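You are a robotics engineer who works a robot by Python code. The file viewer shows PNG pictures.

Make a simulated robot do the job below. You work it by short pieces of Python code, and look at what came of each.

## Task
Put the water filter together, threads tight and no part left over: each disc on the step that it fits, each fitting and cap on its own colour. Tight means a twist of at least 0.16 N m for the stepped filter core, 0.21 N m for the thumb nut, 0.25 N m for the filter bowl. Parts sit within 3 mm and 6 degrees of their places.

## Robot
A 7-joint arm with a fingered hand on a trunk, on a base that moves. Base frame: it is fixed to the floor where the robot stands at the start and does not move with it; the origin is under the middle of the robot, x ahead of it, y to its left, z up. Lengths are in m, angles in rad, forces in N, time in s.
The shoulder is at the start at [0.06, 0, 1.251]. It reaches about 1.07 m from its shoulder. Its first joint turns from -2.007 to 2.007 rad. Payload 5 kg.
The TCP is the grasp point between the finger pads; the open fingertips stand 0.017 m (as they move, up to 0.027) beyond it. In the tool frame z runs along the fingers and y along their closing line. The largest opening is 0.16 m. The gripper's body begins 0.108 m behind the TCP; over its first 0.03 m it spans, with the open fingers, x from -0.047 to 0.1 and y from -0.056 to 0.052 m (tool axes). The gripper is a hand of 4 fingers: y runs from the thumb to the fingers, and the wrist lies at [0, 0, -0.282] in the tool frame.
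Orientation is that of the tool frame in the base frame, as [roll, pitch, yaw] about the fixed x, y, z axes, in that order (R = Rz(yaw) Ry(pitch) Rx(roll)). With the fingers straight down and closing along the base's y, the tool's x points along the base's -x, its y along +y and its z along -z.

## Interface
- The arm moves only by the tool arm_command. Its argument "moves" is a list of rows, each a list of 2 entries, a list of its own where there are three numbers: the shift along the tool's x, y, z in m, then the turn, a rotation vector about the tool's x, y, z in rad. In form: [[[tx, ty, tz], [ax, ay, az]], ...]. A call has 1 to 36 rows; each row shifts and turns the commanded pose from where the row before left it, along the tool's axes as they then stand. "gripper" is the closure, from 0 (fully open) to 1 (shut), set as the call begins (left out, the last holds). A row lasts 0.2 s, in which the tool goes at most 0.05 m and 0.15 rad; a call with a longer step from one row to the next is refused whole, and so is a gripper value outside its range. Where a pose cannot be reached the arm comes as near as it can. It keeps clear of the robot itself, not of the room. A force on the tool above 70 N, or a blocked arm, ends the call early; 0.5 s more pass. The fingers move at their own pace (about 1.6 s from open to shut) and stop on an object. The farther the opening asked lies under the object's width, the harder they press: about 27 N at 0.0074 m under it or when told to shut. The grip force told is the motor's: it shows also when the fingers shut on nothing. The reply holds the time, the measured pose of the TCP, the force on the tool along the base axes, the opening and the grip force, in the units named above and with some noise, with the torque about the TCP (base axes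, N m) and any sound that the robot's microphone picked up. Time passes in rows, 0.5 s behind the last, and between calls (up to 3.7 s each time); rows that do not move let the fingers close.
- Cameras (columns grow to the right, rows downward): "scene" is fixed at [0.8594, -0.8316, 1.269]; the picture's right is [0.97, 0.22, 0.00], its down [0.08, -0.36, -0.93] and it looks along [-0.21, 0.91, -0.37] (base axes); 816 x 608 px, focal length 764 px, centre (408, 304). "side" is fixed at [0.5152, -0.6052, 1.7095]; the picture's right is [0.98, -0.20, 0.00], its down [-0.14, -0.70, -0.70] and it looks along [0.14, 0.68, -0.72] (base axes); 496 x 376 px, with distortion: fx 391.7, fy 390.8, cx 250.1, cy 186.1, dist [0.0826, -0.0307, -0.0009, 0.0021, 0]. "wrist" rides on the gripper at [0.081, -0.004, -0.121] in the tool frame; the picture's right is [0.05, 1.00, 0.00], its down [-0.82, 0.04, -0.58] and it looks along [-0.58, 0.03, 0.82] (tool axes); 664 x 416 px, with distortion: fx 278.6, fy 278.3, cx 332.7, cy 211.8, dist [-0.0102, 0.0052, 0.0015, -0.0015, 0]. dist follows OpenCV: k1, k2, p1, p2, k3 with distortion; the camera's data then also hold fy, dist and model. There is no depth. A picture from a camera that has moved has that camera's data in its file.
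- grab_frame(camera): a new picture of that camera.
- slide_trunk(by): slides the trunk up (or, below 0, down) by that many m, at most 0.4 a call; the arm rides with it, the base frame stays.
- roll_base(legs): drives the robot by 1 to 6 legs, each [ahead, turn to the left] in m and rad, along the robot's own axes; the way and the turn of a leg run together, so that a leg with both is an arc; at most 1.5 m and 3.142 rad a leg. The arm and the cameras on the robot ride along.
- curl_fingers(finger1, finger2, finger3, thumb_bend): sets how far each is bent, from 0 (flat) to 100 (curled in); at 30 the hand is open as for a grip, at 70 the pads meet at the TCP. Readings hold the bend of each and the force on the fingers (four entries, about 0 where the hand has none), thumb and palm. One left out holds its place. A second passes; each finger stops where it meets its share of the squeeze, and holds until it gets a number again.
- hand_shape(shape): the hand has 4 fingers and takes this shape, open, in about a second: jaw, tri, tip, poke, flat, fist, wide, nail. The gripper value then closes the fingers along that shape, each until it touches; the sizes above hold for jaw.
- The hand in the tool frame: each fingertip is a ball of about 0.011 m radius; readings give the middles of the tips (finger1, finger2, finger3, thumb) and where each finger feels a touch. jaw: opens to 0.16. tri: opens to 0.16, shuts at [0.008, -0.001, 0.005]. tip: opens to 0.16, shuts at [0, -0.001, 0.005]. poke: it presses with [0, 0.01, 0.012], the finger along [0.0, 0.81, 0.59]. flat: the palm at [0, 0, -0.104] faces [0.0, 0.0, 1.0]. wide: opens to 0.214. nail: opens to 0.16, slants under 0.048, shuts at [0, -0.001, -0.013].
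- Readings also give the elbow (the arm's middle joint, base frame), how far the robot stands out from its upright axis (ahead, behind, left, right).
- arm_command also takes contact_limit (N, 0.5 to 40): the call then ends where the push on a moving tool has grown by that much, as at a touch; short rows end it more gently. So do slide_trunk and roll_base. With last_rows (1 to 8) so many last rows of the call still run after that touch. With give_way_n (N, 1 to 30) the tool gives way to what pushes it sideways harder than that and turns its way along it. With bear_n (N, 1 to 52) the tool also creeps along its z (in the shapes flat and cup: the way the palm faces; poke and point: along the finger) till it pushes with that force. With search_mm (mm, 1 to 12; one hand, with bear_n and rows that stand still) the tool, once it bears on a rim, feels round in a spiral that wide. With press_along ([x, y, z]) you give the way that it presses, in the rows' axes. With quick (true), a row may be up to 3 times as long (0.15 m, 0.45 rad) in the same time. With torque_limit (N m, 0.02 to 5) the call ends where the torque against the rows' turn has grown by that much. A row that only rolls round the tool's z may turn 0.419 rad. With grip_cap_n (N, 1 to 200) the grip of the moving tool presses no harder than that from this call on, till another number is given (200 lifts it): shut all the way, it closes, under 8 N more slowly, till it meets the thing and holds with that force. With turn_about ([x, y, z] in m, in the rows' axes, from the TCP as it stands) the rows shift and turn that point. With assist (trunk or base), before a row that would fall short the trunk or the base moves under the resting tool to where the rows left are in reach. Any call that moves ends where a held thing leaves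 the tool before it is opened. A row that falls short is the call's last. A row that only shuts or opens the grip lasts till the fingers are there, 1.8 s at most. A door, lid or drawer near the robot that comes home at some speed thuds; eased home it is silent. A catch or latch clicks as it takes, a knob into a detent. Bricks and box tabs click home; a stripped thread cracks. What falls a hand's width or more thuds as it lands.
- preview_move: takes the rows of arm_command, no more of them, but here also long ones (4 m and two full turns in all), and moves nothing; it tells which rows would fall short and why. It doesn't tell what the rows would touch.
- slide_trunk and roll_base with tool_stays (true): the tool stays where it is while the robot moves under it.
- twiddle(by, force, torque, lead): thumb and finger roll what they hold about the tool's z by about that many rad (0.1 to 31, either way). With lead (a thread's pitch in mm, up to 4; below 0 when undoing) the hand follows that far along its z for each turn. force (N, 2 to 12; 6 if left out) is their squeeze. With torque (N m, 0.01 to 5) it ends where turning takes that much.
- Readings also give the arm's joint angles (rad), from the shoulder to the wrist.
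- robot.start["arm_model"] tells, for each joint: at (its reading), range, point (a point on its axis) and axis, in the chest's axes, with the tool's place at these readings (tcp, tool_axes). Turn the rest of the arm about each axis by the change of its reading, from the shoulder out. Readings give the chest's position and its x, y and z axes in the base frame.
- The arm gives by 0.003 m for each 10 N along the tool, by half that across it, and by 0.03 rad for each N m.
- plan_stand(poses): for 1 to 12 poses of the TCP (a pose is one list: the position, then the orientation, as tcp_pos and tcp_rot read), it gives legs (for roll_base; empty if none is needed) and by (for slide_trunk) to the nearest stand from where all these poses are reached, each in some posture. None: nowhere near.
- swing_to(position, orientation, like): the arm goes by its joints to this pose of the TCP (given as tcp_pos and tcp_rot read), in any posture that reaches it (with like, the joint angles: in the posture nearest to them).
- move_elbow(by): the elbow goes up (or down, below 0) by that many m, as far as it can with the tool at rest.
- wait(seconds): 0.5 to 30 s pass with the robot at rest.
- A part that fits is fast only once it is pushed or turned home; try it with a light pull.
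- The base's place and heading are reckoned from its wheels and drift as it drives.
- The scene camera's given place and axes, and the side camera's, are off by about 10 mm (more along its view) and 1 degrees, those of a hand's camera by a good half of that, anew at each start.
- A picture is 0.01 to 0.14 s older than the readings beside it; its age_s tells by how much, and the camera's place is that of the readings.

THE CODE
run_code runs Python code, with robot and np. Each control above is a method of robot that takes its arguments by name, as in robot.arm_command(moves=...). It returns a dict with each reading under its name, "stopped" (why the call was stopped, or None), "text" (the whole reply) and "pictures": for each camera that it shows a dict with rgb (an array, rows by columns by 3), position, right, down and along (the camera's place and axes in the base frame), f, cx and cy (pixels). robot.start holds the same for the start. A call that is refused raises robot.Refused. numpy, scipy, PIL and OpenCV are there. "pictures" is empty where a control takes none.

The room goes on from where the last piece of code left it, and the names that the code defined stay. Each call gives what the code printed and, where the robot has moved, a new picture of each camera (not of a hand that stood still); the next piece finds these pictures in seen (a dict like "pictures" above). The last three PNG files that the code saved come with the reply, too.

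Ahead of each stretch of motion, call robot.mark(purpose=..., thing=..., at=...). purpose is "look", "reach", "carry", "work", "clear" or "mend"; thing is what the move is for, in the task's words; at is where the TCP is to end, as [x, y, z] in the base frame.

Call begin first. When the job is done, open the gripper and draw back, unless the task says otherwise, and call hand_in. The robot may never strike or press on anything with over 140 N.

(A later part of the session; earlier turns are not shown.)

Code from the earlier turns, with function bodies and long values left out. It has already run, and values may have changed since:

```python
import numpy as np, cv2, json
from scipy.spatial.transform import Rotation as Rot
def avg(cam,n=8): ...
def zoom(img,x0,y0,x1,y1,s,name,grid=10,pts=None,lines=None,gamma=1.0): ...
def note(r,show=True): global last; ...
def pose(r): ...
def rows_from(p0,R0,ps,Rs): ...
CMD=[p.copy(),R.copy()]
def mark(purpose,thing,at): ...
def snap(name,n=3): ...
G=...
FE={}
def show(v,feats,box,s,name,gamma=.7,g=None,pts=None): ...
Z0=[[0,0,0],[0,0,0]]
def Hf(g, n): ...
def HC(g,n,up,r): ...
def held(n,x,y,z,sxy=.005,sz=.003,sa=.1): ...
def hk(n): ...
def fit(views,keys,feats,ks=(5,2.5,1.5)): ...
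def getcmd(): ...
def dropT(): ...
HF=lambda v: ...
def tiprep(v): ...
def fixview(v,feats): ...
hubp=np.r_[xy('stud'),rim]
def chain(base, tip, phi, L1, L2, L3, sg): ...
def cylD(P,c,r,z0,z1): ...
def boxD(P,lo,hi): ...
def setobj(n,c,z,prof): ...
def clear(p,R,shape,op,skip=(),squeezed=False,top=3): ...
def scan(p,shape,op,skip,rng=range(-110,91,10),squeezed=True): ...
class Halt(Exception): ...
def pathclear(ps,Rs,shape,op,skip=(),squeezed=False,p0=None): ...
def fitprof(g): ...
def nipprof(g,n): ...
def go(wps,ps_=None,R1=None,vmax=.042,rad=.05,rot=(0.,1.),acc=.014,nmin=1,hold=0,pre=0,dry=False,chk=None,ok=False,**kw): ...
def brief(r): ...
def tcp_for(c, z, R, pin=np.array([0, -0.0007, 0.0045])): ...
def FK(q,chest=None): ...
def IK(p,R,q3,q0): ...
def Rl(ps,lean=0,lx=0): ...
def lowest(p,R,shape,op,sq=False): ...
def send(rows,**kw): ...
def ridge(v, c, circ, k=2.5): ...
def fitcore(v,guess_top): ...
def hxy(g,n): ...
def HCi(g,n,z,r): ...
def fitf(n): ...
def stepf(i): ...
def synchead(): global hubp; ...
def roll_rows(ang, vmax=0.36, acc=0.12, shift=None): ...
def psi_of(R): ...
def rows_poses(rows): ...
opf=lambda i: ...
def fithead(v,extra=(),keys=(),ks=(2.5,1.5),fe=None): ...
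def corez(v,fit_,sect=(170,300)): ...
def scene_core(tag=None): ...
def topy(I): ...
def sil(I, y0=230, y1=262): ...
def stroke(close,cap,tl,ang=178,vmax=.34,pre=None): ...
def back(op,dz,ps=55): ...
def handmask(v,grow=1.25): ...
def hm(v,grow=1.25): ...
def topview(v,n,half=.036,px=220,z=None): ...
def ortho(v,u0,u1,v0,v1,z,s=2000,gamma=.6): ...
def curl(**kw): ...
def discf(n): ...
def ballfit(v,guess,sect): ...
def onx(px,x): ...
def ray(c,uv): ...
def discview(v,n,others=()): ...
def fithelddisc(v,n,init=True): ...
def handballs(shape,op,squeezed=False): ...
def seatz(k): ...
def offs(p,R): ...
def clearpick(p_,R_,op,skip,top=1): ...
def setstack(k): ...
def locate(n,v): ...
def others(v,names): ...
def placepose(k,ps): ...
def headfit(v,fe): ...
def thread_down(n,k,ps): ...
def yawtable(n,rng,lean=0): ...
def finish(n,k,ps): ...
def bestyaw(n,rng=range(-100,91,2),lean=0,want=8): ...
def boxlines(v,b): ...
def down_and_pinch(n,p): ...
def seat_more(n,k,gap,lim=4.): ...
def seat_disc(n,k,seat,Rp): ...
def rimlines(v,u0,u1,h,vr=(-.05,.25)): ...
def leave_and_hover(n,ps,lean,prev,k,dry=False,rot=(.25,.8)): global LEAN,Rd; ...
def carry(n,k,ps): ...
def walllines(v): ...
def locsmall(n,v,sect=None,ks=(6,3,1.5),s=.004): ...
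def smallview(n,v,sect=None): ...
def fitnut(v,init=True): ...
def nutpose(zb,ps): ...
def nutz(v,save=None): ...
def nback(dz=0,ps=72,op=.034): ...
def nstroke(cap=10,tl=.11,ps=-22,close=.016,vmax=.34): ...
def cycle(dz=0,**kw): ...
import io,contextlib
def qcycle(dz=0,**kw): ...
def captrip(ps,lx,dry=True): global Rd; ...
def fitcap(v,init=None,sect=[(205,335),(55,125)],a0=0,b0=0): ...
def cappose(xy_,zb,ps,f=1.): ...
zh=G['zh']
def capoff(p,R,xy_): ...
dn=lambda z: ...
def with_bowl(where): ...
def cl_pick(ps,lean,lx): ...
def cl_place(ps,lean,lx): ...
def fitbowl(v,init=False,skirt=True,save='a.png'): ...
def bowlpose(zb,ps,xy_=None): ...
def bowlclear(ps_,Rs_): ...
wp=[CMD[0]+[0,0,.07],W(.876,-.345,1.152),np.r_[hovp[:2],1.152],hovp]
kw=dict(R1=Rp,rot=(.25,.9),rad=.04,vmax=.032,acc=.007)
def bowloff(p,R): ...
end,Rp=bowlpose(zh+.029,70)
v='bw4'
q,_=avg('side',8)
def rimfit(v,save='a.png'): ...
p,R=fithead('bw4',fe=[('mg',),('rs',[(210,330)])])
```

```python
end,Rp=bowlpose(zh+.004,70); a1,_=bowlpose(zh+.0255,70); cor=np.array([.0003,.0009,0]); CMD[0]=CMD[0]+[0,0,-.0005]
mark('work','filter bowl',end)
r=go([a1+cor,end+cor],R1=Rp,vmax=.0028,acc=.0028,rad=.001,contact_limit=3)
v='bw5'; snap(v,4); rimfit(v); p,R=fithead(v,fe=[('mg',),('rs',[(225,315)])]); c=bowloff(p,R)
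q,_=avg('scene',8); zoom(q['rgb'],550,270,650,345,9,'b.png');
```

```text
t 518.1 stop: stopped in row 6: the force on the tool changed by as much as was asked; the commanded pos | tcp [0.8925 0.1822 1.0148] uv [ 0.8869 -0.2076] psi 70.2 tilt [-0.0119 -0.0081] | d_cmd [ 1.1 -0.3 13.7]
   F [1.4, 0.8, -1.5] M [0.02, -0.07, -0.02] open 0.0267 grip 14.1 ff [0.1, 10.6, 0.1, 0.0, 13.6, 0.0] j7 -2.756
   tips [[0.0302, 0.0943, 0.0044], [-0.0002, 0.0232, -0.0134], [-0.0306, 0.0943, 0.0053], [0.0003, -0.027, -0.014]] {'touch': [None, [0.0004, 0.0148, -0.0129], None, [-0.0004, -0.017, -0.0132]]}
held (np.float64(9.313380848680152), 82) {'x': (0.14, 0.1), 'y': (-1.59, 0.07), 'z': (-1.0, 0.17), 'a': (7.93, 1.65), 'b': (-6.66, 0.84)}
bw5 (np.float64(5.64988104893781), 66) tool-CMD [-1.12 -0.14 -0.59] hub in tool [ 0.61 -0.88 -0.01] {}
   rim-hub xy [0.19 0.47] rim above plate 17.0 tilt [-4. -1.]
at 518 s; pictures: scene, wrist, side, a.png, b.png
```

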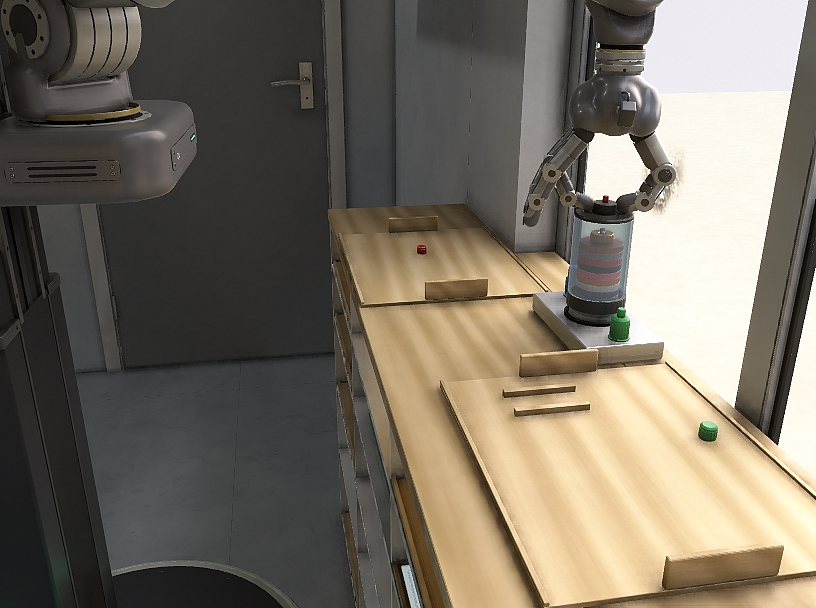

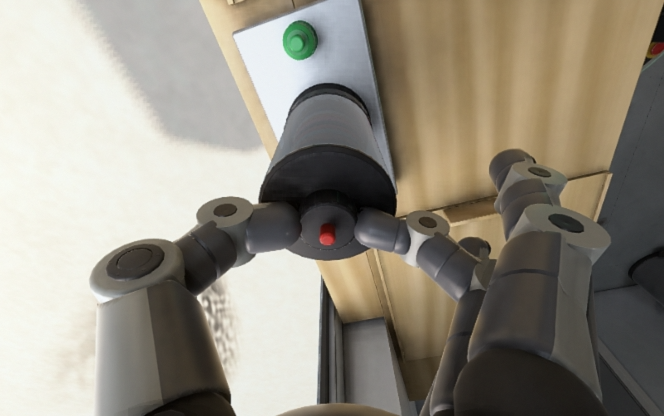

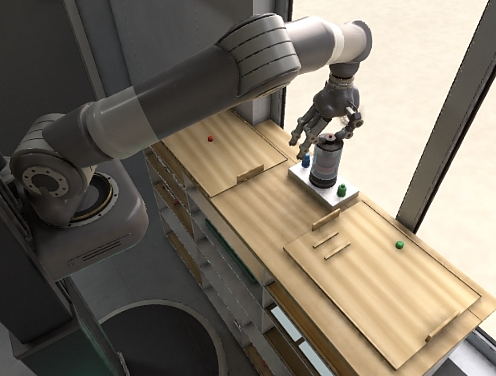

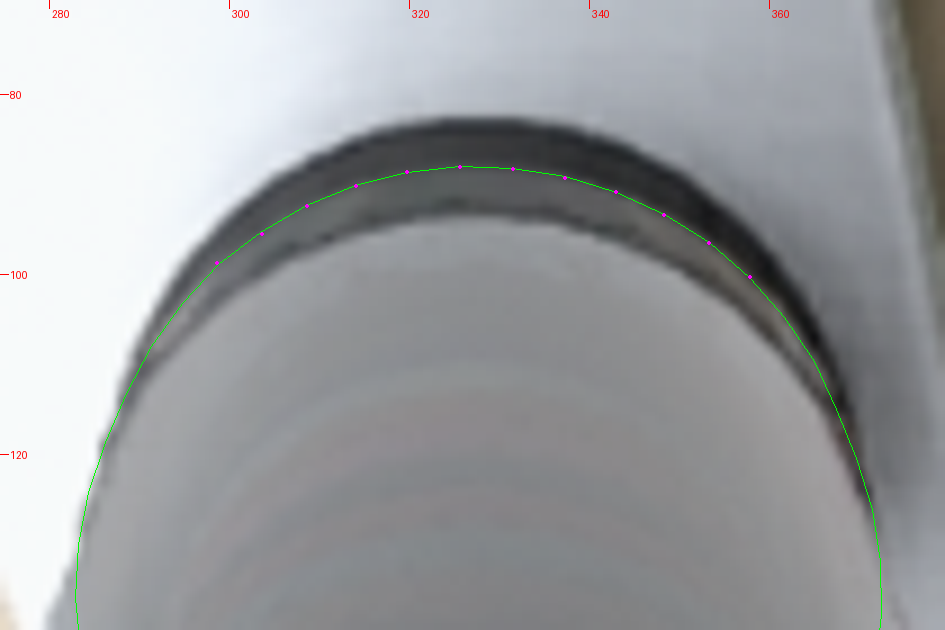

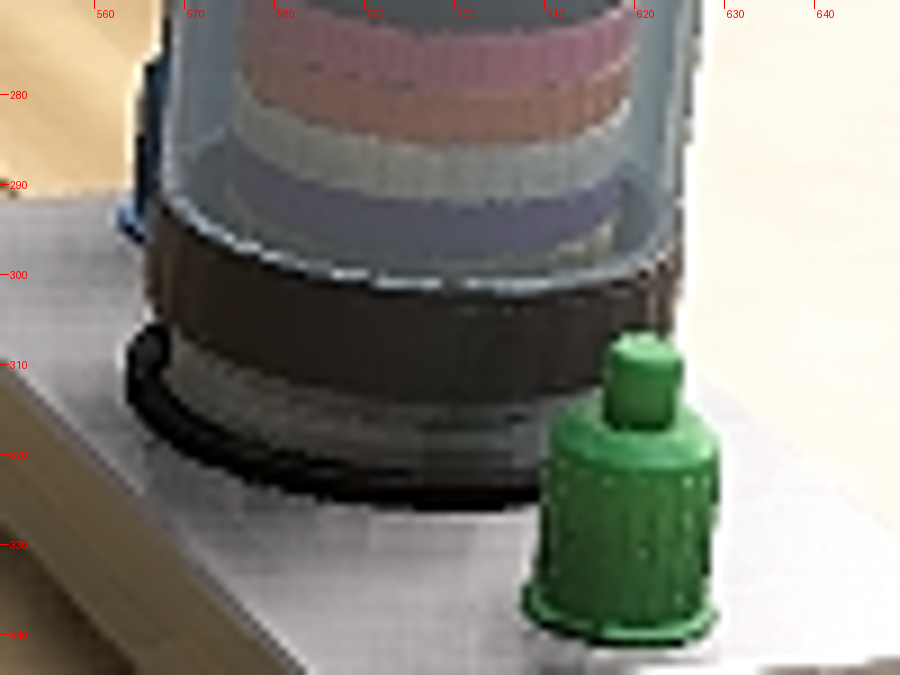

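```python
CMD[:]=getcmd(); print(CMD[0])
r=go([CMD[0]+[.0005,.0001,-.002],CMD[0]+[.0005,.0001,-.013]],vmax=.002,acc=.002,rad=.001,contact_limit=4)
v='bw6'; snap(v,4); rimfit(v); p,R=fithead(v,fe=[('mg',),('rs',[(235,305)])]); c=bowloff(p,R)
q,_=avg('scene',8); zoom(q['rgb'],550,270,650,345,9,'b.png');
```

```text
[0.8915 0.182  1.0147]
t 519.2 stop: stopped in row 3: the force on the tool changed by as much as was asked; the commanded pos | tcp [0.8927 0.1823 1.0147] uv [ 0.8872 -0.2076] psi 70.3 tilt [-0.01   -0.0069] | d_cmd [ 0.7  0.2 13. ]
   F [-0.7, -0.6, -1.2] M [-0.01, -0.09, -0.03] open 0.0268 grip 14.0 ff [0.0, 12.1, 0.0, 0.0, 13.2, 0.0] j7 -2.756
   tips [[0.0302, 0.0943, 0.0044], [-0.0002, 0.0232, -0.0134], [-0.0306, 0.0943, 0.0053], [0.0003, -0.027, -0.014]] {'touch': [None, [0.0017, 0.0149, -0.0131], None, [0.0002, -0.0182, -0.013]]}
held (np.float64(10.294132308286226), 85) {'x': (0.22, 0.09), 'y': (-1.4, 0.07), 'z': (-1.14, 0.17), 'a': (7.07, 1.69), 'b': (-6.33, 0.84)}
bw6 (np.float64(5.513635854255624), 63) tool-CMD [-1.22 -0.19 -0.61] hub in tool [ 0.65 -0.78 -0.  ] {}
   rim-hub xy [0.13 0.47] rim above plate 17.1 tilt [-4. -0.]
at 519 s; pictures: scene, wrist, side, a.png, b.png
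```

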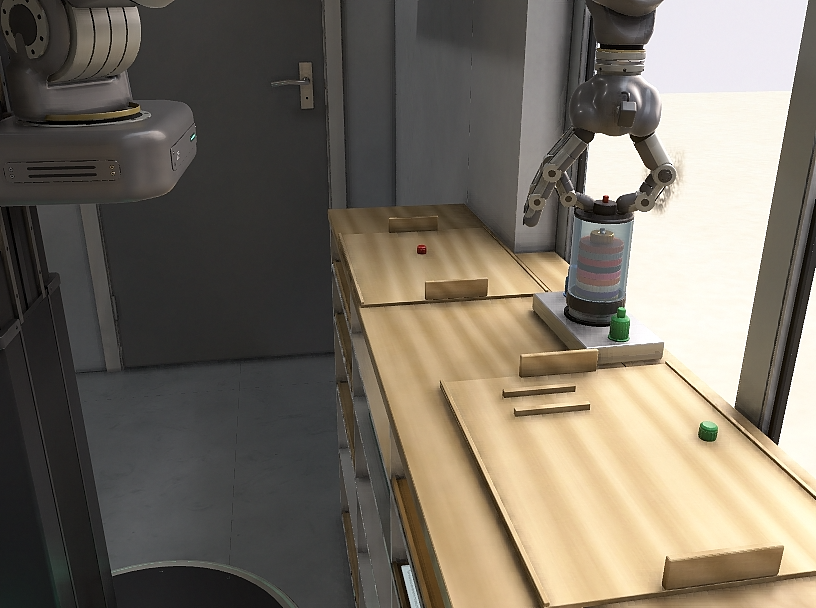

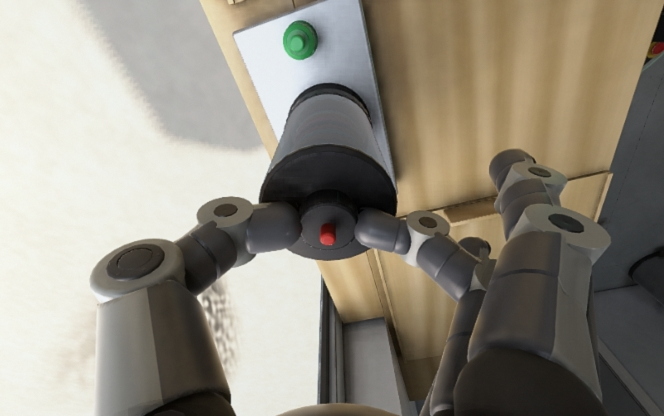

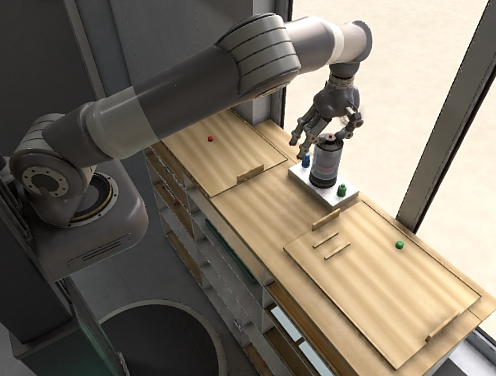

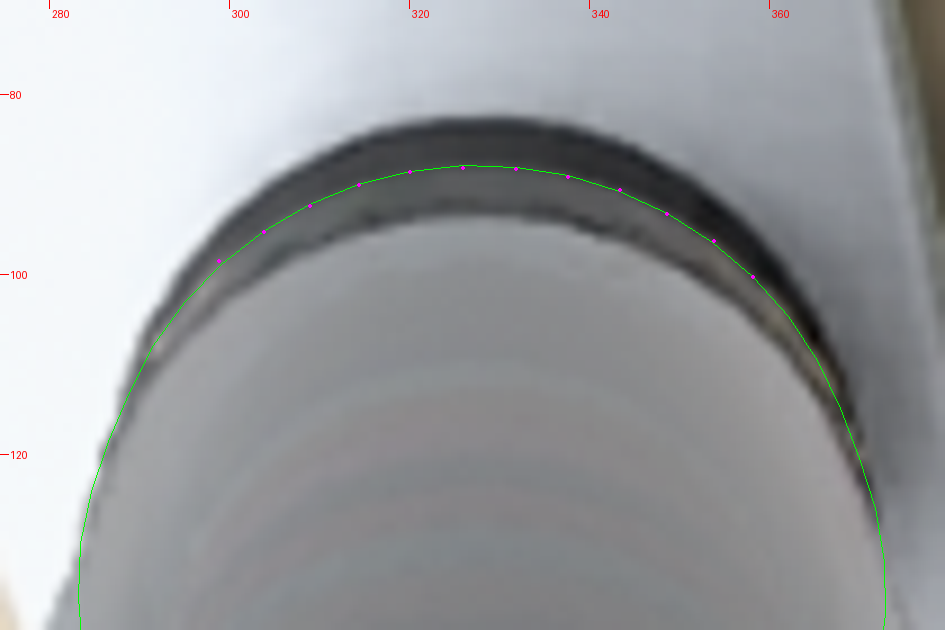

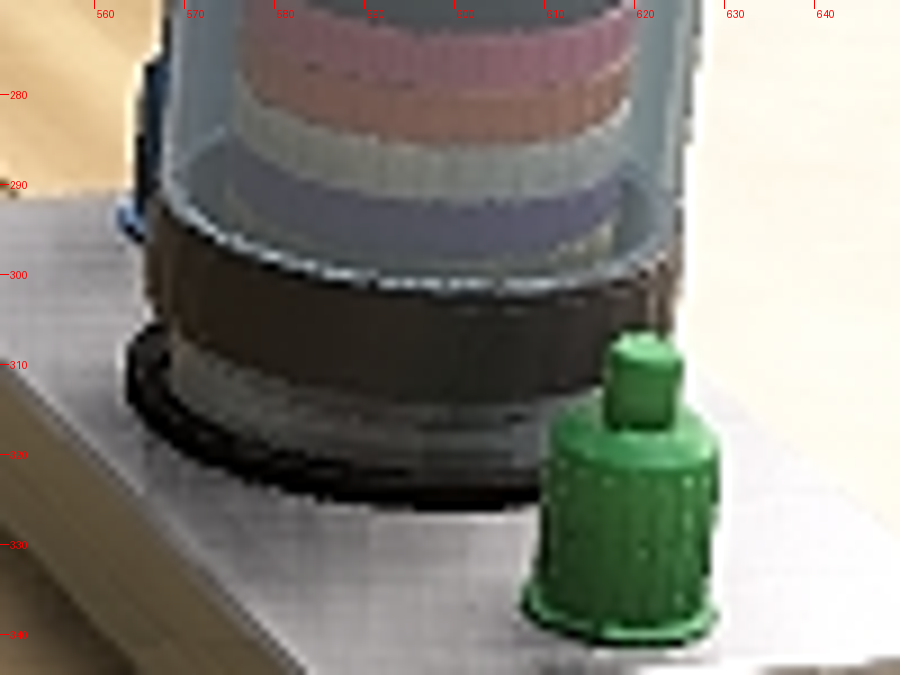

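```python
CMD[:]=getcmd(); p0,R0=CMD[0].copy(),CMD[1].copy()
o_,Ro=Hf(G,'hw'); ax=p0+R0@o_; print('axis in cmd frame',ax[:2],hubp[:2])
ang=np.radians(psi_of(R0)+22); w=np.minimum(np.minimum(np.arange(1,14),np.arange(13,0,-1))*.05,.145); f=np.cumsum(w)/w.sum(); print((w/w.sum()*ang).max())
ps_=[p0-[0,0,.0018]]; Rs_=[R0]
for t in f:
    Q=Rot.from_rotvec([0,0,-ang*t]).as_matrix(); ps_.append(ax+Q@(p0-ax)-[0,0,.0018+.0007*t]); Rs_.append(Q@R0)
print(psi_of(Rs_[-1]),pathclear(np.array(ps_),Rs_,'nail2',.028,[],True))
r=send(rows_from(p0,R0,ps_,Rs_),torque_limit=.2)
def bowlz(v,save=None):
    snap(v,4); H=G['bowl_H']; T='T'+v
    held('hw',G['hw_x'],G['hw_y'],G['hw_z'],sxy=.002,sz=.002,sa=.006)
    o=fit([T],hk('hw'),[(T,'hw',[(200,340),(60,120)]),(T,'hw_p',[(200,340)]),(T,'hw_k',[(205,335),(55,125)])],ks=(3,2,1.5))
    if save: show(T,['hw','hw_p','hw_k'],(240,120,420,280),5,save)
    dropT(); o_,Ro=Hf(G,'hw'); p,R=pose(last); c=p+R@o_
    return c,o[0],o[1]
c,co,n=bowlz('bw7','a.png'); print('rim',(c[2]-G['bowl_H']-zh)*1e3,'knob-hub',(c[:2]-hubp[:2])*1e3,'plate in tool',Hf(G,'hw')[0]*1e3,co,n)
q,_=avg('scene',8); zoom(q['rgb'],550,270,650,345,9,'b.png'); SC=[q['rgb']]
```

```text
axis in cmd frame [0.8933 0.182 ] [0.8923 0.1815]
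0.14508799946989598
-22.000000000000007 [(7.4, 'pane', 'f3', 14), (25.5, 'core', 'th', 14), (26.7, 'nutS', 'th', 13), (38.1, 'stack', 'th', 13)]
t 522.4 stop:  | tcp [0.8924 0.1836 1.0122] uv [ 0.8874 -0.2063] psi -22.1 tilt [-0.0014  0.0085] | d_cmd [-1.1  0.2  0.5]
   F [0.6, -0.5, 3.1] M [-0.09, 0.0, 0.05] open 0.0275 grip 14.1 ff [0.0, 12.1, 0.1, 0.0, 16.1, 0.0] j7 -1.169
   tips [[0.0302, 0.0943, 0.0044], [-0.0002, 0.0232, -0.0134], [-0.0306, 0.0943, 0.0053], [0.0003, -0.0271, -0.0141]] {'touch': [None, [0.0009, 0.0147, -0.0128], None, [-0.0002, -0.0188, -0.0125]]}
rim 15.466032008921381 knob-hub [-0.1872  0.8107] plate in tool [ 0.3367 -1.2319 -1.4262] 13.249624859285559 70
at 522 s; pictures: scene, wrist, side, a.png, b.png
```

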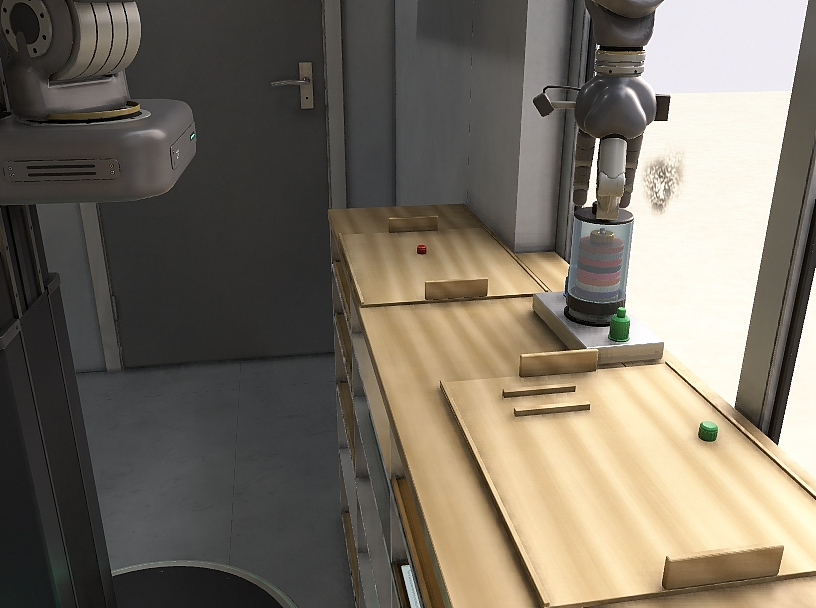

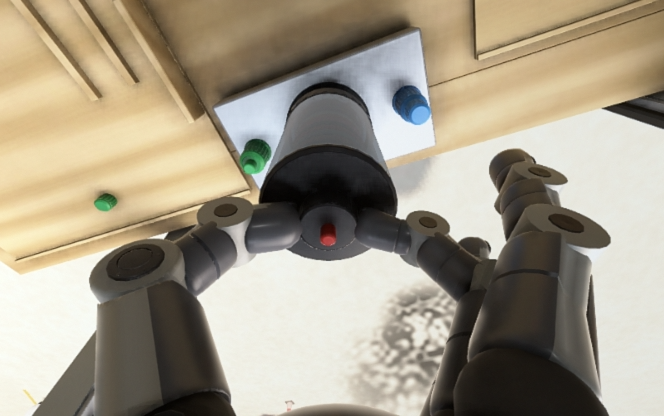

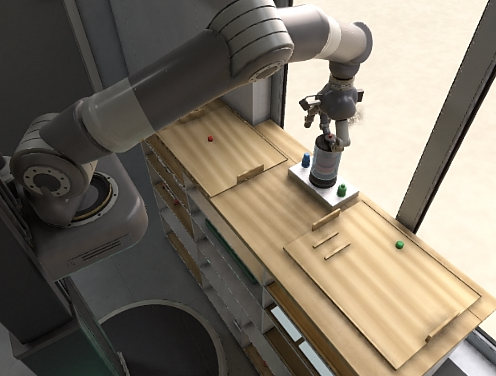

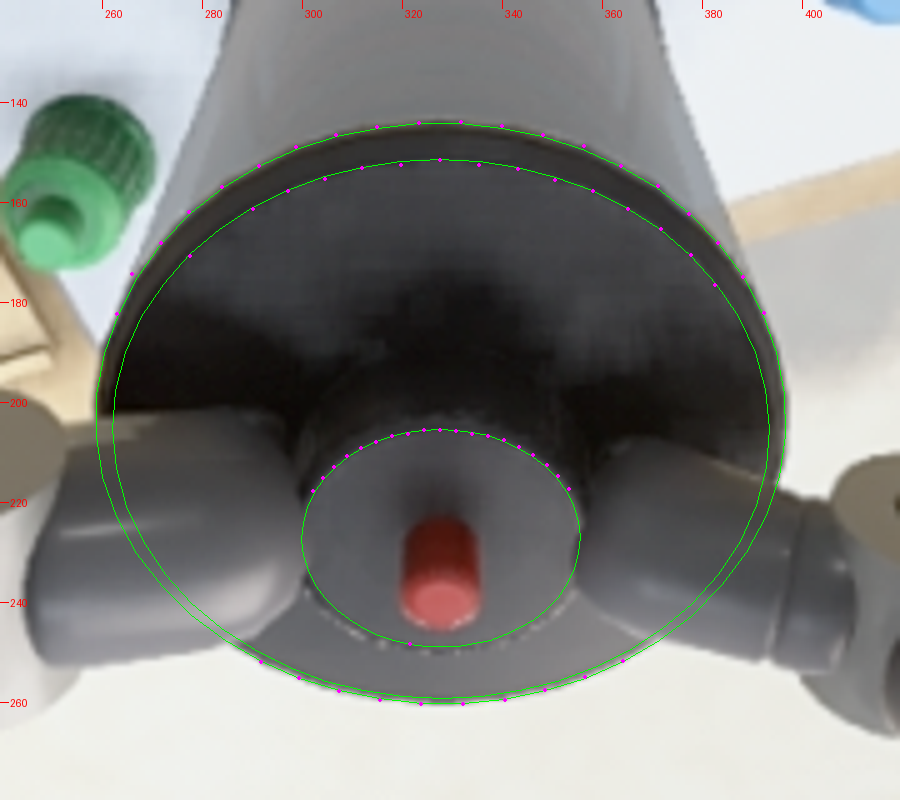

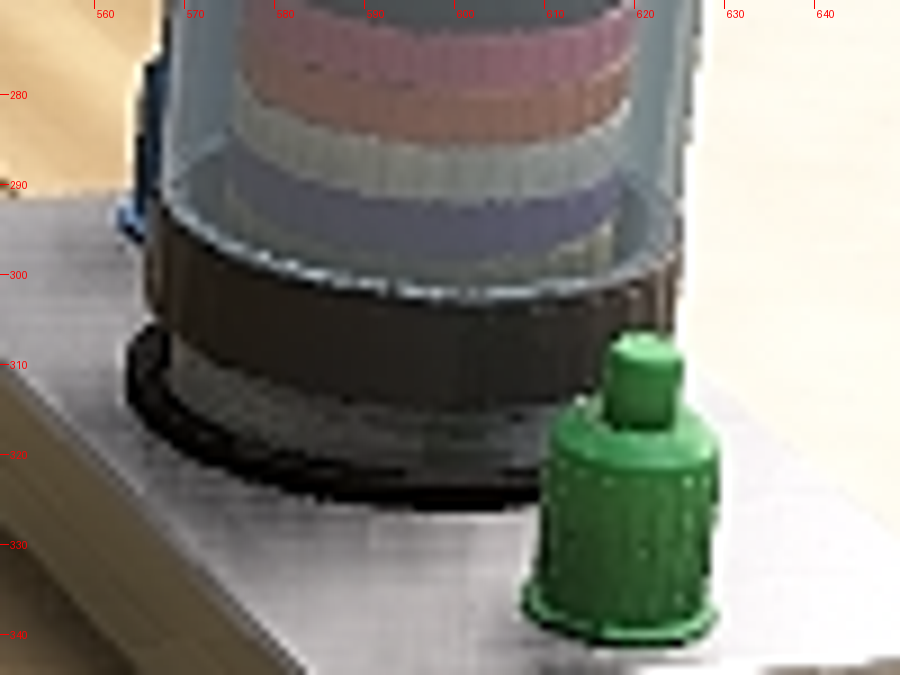

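```python
def rimy(I):
    L=I.astype(float).mean(2)[295:326,592:604].mean(1); g_=np.convolve(np.diff(L),[1,2,1],'same'); i=int(np.argmin(g_[:18])); w=-np.minimum(g_[max(i-2,0):i+3],0); return 295+.5+np.sum(w*np.arange(max(i-2,0),i+3))/w.sum()
def bback(cmd,op=.037,ps=72,pre=None):
    rows=[Z0]+([pre] if pre else []); p_,R_=CMD[0].copy(),CMD[1].copy()
    if pre: p_=p_+R_@np.array(pre[0]); R_=R_@Rot.from_rotvec(pre[1]).as_matrix()
    rr=roll_rows(-np.radians(ps-psi_of(R_)),vmax=.41,acc=.17); rows+=rr
    for t,a in rr: R_=R_@Rot.from_rotvec(a).as_matrix()
    rows.append([[float(x) for x in R_.T@(cmd-p_)],[float(x) for x in Rot.from_matrix(R_.T@Rl(ps)).as_rotvec()]])
    return send(rows,gripper=1-op/.16)
print('rim px',rimy(SC[0]))
zpl_now=c[2]; BXY=np.array([.8931,.1812])
t1=np.r_[BXY,zpl_now+.0008]; pre=[[float(x) for x in CMD[1].T@(t1-CMD[0])],[float(x) for x in Rot.from_matrix(CMD[1].T@Rl(psi_of(CMD[1]))).as_rotvec()]]; print(pre)
r=bback(np.r_[BXY,zpl_now-.0003],pre=pre)
c,co,n=bowlz('bw8'); print('rim',(c[2]-G['bowl_H']-zh)*1e3,'plate in tool',Hf(G,'hw')[0]*1e3,co,n)
r=nstroke(cap=10,tl=.15,close=.018)
c,co,n=bowlz('bw9','a.png'); print('rim',(c[2]-G['bowl_H']-zh)*1e3,'plate in tool',Hf(G,'hw')[0]*1e3,co,n)
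q,_=avg('scene',8); zoom(q['rgb'],550,270,650,345,9,'b.png'); print('rim px',rimy(q['rgb']))
```

```text
rim px 303.0088636363636
[[0.0004964838976844428, -0.002165787225718805, -0.002768773867315144], [0.011465165677938685, -0.0026534489523598833, 1.5211291481478748e-05]]
t 526.2 stop:  | tcp [0.8923 0.1834 1.014 ] uv [ 0.8873 -0.2064] psi 72.0 tilt [-0.0018  0.0018] | d_cmd [-0.8  2.2  0.7]
   F [0.3, 0.3, 0.5] M [0.01, -0.02, -0.01] open 0.0377 grip 0.0 ff [0.0, 0.1, 0.1, 0.1, 0.4, 0.0] j7 -2.78
   tips [[0.0298, 0.1243, -0.0157], [-0.0009, 0.0287, -0.0122], [-0.0297, 0.1246, -0.0142], [0.0001, -0.0316, -0.0138]] {'touch': [None, None, None, [-0.0004, -0.0321, -0.0021]]}
rim 16.96031191283909 plate in tool [-0.2777 -0.9349 -1.1111] 10.184263344024519 70
t 528.4 stop:  | tcp [0.8913 0.1817 1.0121] uv [ 0.8856 -0.2076] psi -22.2 tilt [ 0.0061 -0.0013] | d_cmd [-1.8  0.5 -1.2]
   F [-1.5, 2.4, -0.2] M [0.0, -0.02, 0.04] open 0.0268 grip 9.6 ff [0.1, 8.6, 0.1, 0.1, 6.1, 0.0] j7 -1.161
   tips [[0.0303, 0.1027, 0.0012], [-0.0001, 0.0228, -0.0121], [-0.0302, 0.0992, 0.0031], [0.0, -0.027, -0.0141]] {'touch': [None, [-0.0012, 0.0157, -0.0123], None, [0.0001, -0.016, -0.0144]]}
rim 14.510799692618924 plate in tool [-1.405  -0.6126 -0.5513] 11.535161399578735 75
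rim px 303.34659381064245
at 528 s; pictures: scene, wrist, side, a.png, b.png
```

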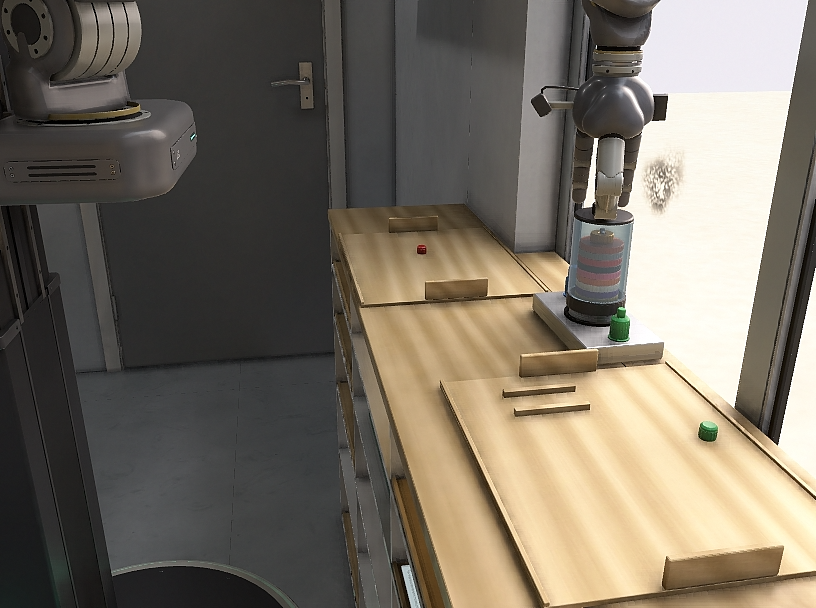

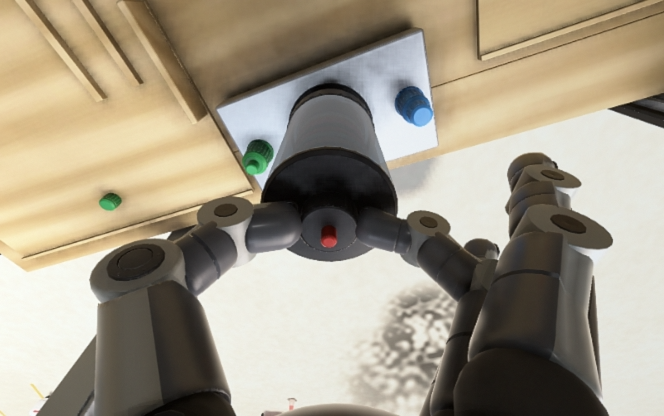

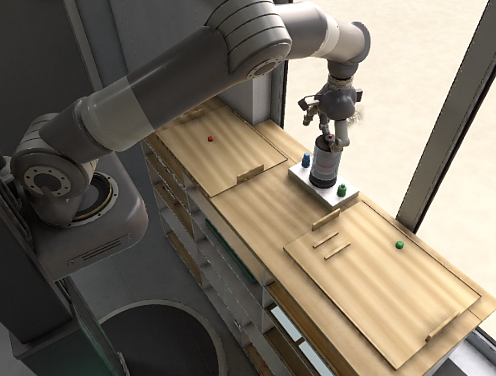

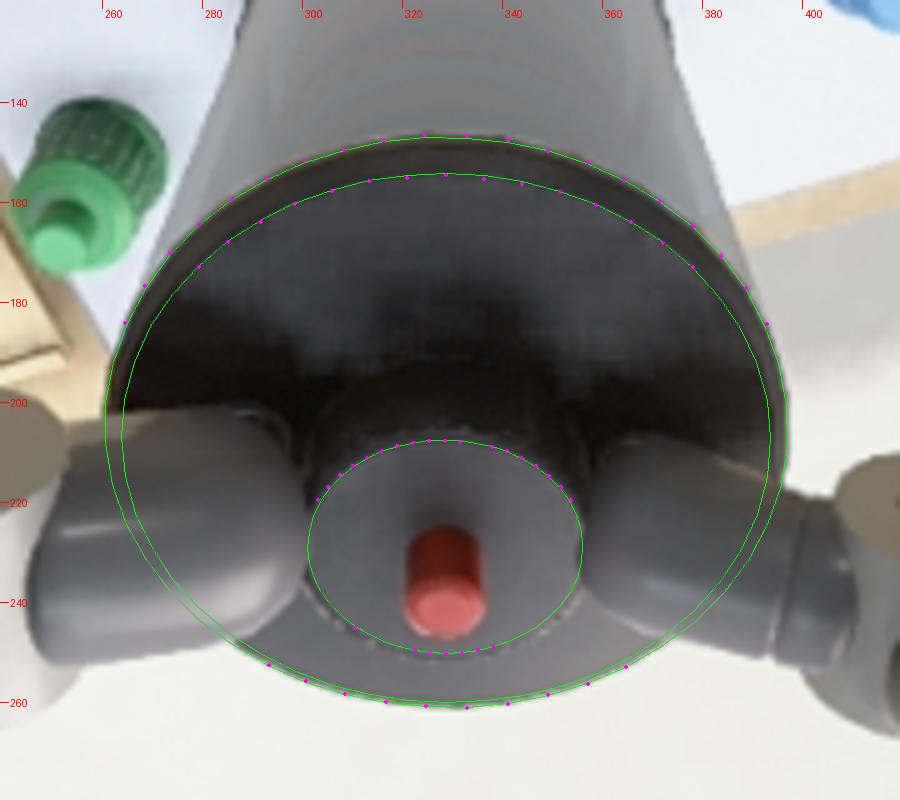

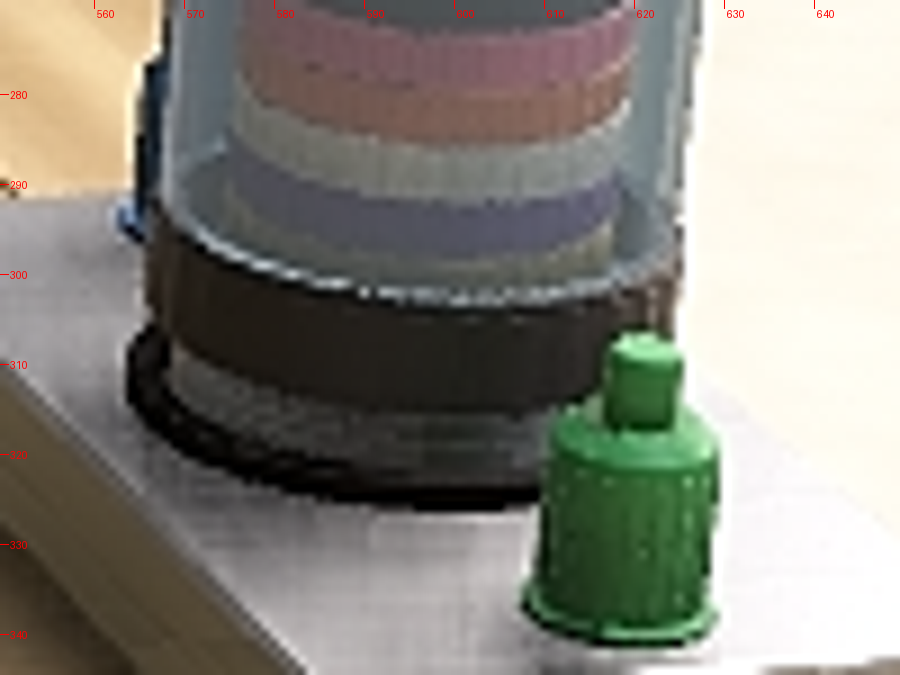

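```python
BXY=BXY+[.0009,-.0001]; NB=[2]; RY=[303.35]
def bcycle(**kw):
    global BXY
    b=io.StringIO()
    try:
        with contextlib.redirect_stdout(b):
            dz=float(np.clip(G['hw_z']+.0011,0,.0016)); r0=bback(np.r_[BXY,CMD[0][2]-dz]); f0=max(r0['finger forces'])
            r=nstroke(cap=10,tl=.15,close=.018); NB[0]+=1; c,co,n=bowlz('bw_s%d'%NB[0],'a.png')
    except BaseException:
        print(b.getvalue()); raise
    q,_=avg('scene',6); RY.append(rimy(q['rgb'])); zoom(q['rgb'],550,270,650,345,9,'b.png')
    print(NB[0],'t',r['clock'],'dz %.1f'%(dz*1e3),'back ff',f0,'psi %.0f'%psi_of(pose(r)[1]),'F',r['contact_force'],'Mz',r['moment'][2],'ff',r['finger forces'][1],r['finger forces'][4],'op',r['opening'],r['stopped'] or '',r.get('heard',''),'| rim %.1f'%((c[2]-G['bowl_H']-zh)*1e3),'px %.2f'%RY[-1],'in tool',(Hf(G,'hw')[0]*1e3).round(1),round(co)); return r
for i in range(5):
    r=bcycle()
    if r['stopped'] or r['moment'][2]>.12: break
```

```text
3 t 533.2 dz 0.5 back ff 0.1 psi -23 F [-3.7, -0.1, -1.0] Mz 0.07 ff 8.5 7.5 op 0.0262   | rim 14.5 px 303.95 in tool [-0.5 -0.3 -0.4] 13
4 t 538.6 dz 0.7 back ff 0.1 psi -22 F [-2.1, 1.0, -0.4] Mz 0.04 ff 8.3 6.7 op 0.0267   | rim 13.1 px 305.03 in tool [-0.5 -0.4 -0.2] 11
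5 t 544.0 dz 0.9 back ff 0.7 psi -22 F [-3.5, 0.6, 0.0] Mz 0.03 ff 8.2 7.4 op 0.0261   | rim 12.2 px 305.65 in tool [-0.4 -0.4 -0.1] 11
6 t 549.3 dz 1.0 back ff 0.1 psi -22 F [-1.9, 2.8, 1.3] Mz 0.06 ff 7.8 5.7 op 0.027   | rim 11.1 px 306.14 in tool [-0.7 -0.5 -0.1] 11
7 t 554.4 dz 1.0 back ff 0.1 psi -22 F [-0.3, 1.7, -0.3] Mz 0.03 ff 8.6 6.5 op 0.0264   | rim 10.7 px 307.07 in tool [-0.5 -0.5  0.1] 12
at 554 s; pictures: scene, wrist, side, a.png, b.png
```

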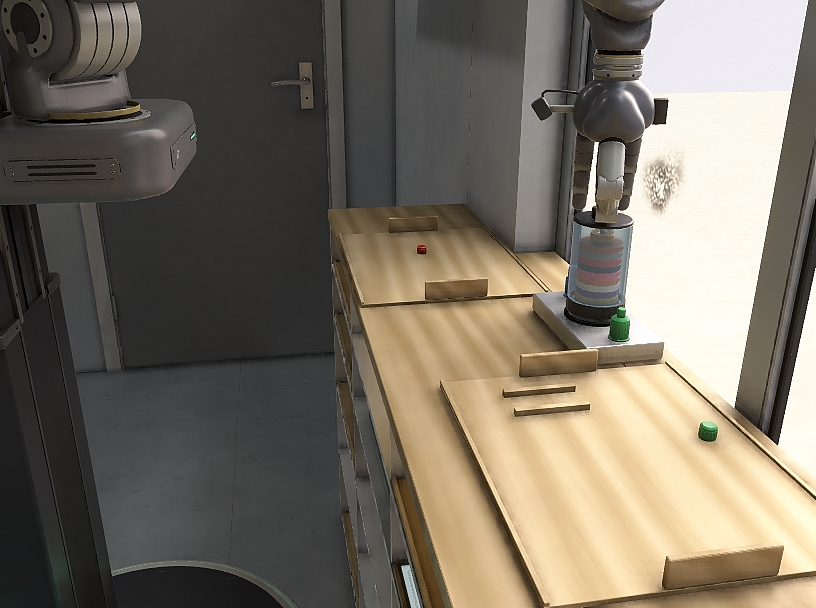

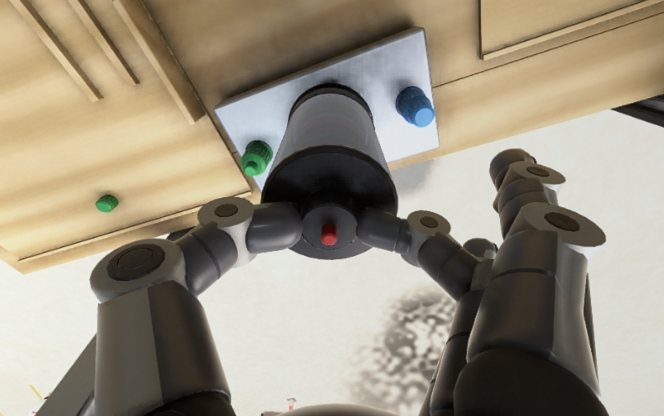

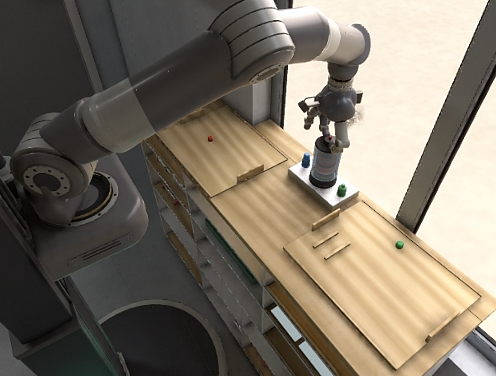

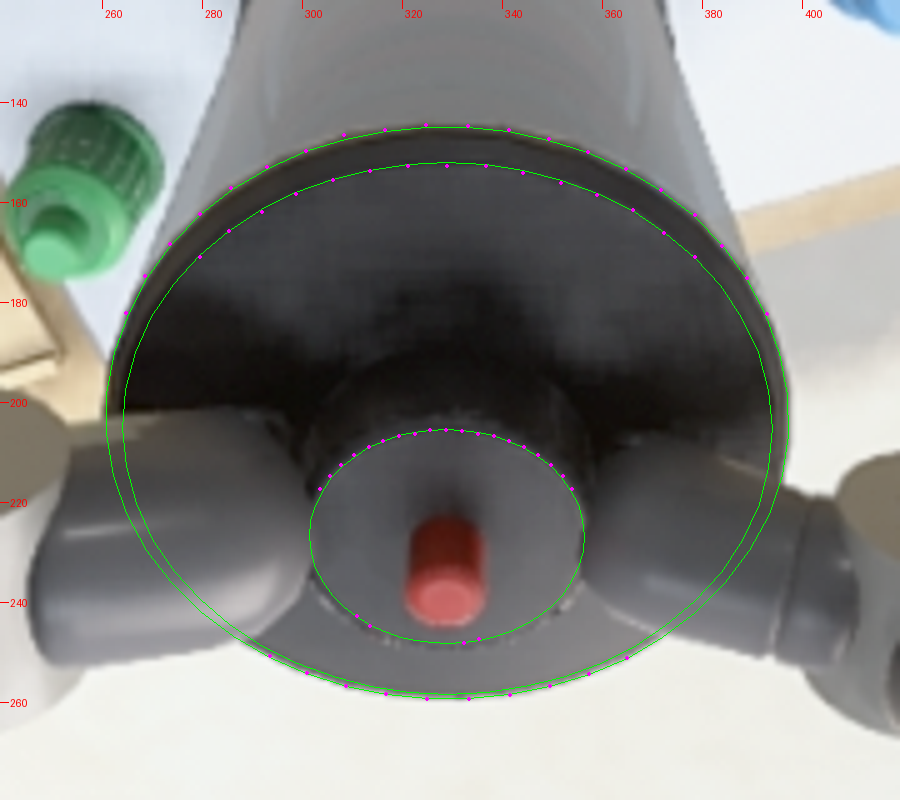

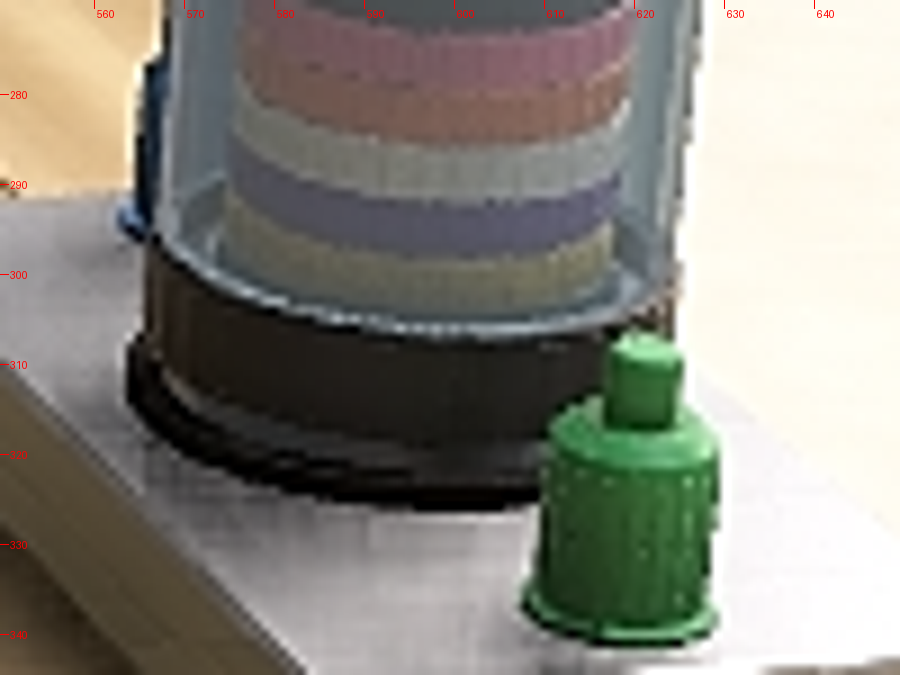

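```python
BXY=BXY+[-.0003,.0001]
for i in range(8):
    r=bcycle()
    if r['stopped'] or r['moment'][2]>.115 or (i>1 and RY[-1]-RY[-3]<.5): break
```

```text
8 t 559.6 dz 1.2 back ff 0.1 psi -22 F [-1.8, 2.3, -0.4] Mz 0.06 ff 8.4 5.6 op 0.0272   | rim 9.3 px 307.79 in tool [-0.3 -0.6 -0.2] 10
9 t 564.5 dz 0.9 back ff 0.1 psi -22 F [-1.1, 2.3, -1.0] Mz 0.03 ff 9.1 6.4 op 0.0263   | rim 8.6 px 308.25 in tool [-0.6 -0.3  0.1] 12
10 t 569.9 dz 1.2 back ff 1.1 psi -22 F [-1.0, 2.6, 0.3] Mz 0.04 ff 8.8 6.0 op 0.0266   | rim 7.3 px 309.07 in tool [-0.3 -0.7 -0.3] 11
11 t 575.4 dz 0.8 back ff 0.0 psi -22 F [-0.5, 2.7, 0.0] Mz 0.03 ff 8.8 6.3 op 0.0267   | rim 5.8 px 309.99 in tool [-0.7 -0.2  0.2] 12
12 t 580.8 dz 1.3 back ff 0.5 psi -22 F [-1.6, 2.2, -0.7] Mz 0.05 ff 8.0 5.9 op 0.0267   | rim 4.3 px 310.33 in tool [-0.5 -0.5 -0.2] 12
13 t 586.6 dz 0.9 back ff 0.1 psi -22 F [-8.2, 2.5, 0.6] Mz 0.08 ff 8.7 2.4 op 0.0206 stopped in row 8: the torque grew by the amount asked; the commanded pose is now the measured one  | rim 4.3 px 307.09 in tool [-1.1 -2.1  1.6] 1
at 587 s; pictures: scene, wrist, side, a.png, b.png
```

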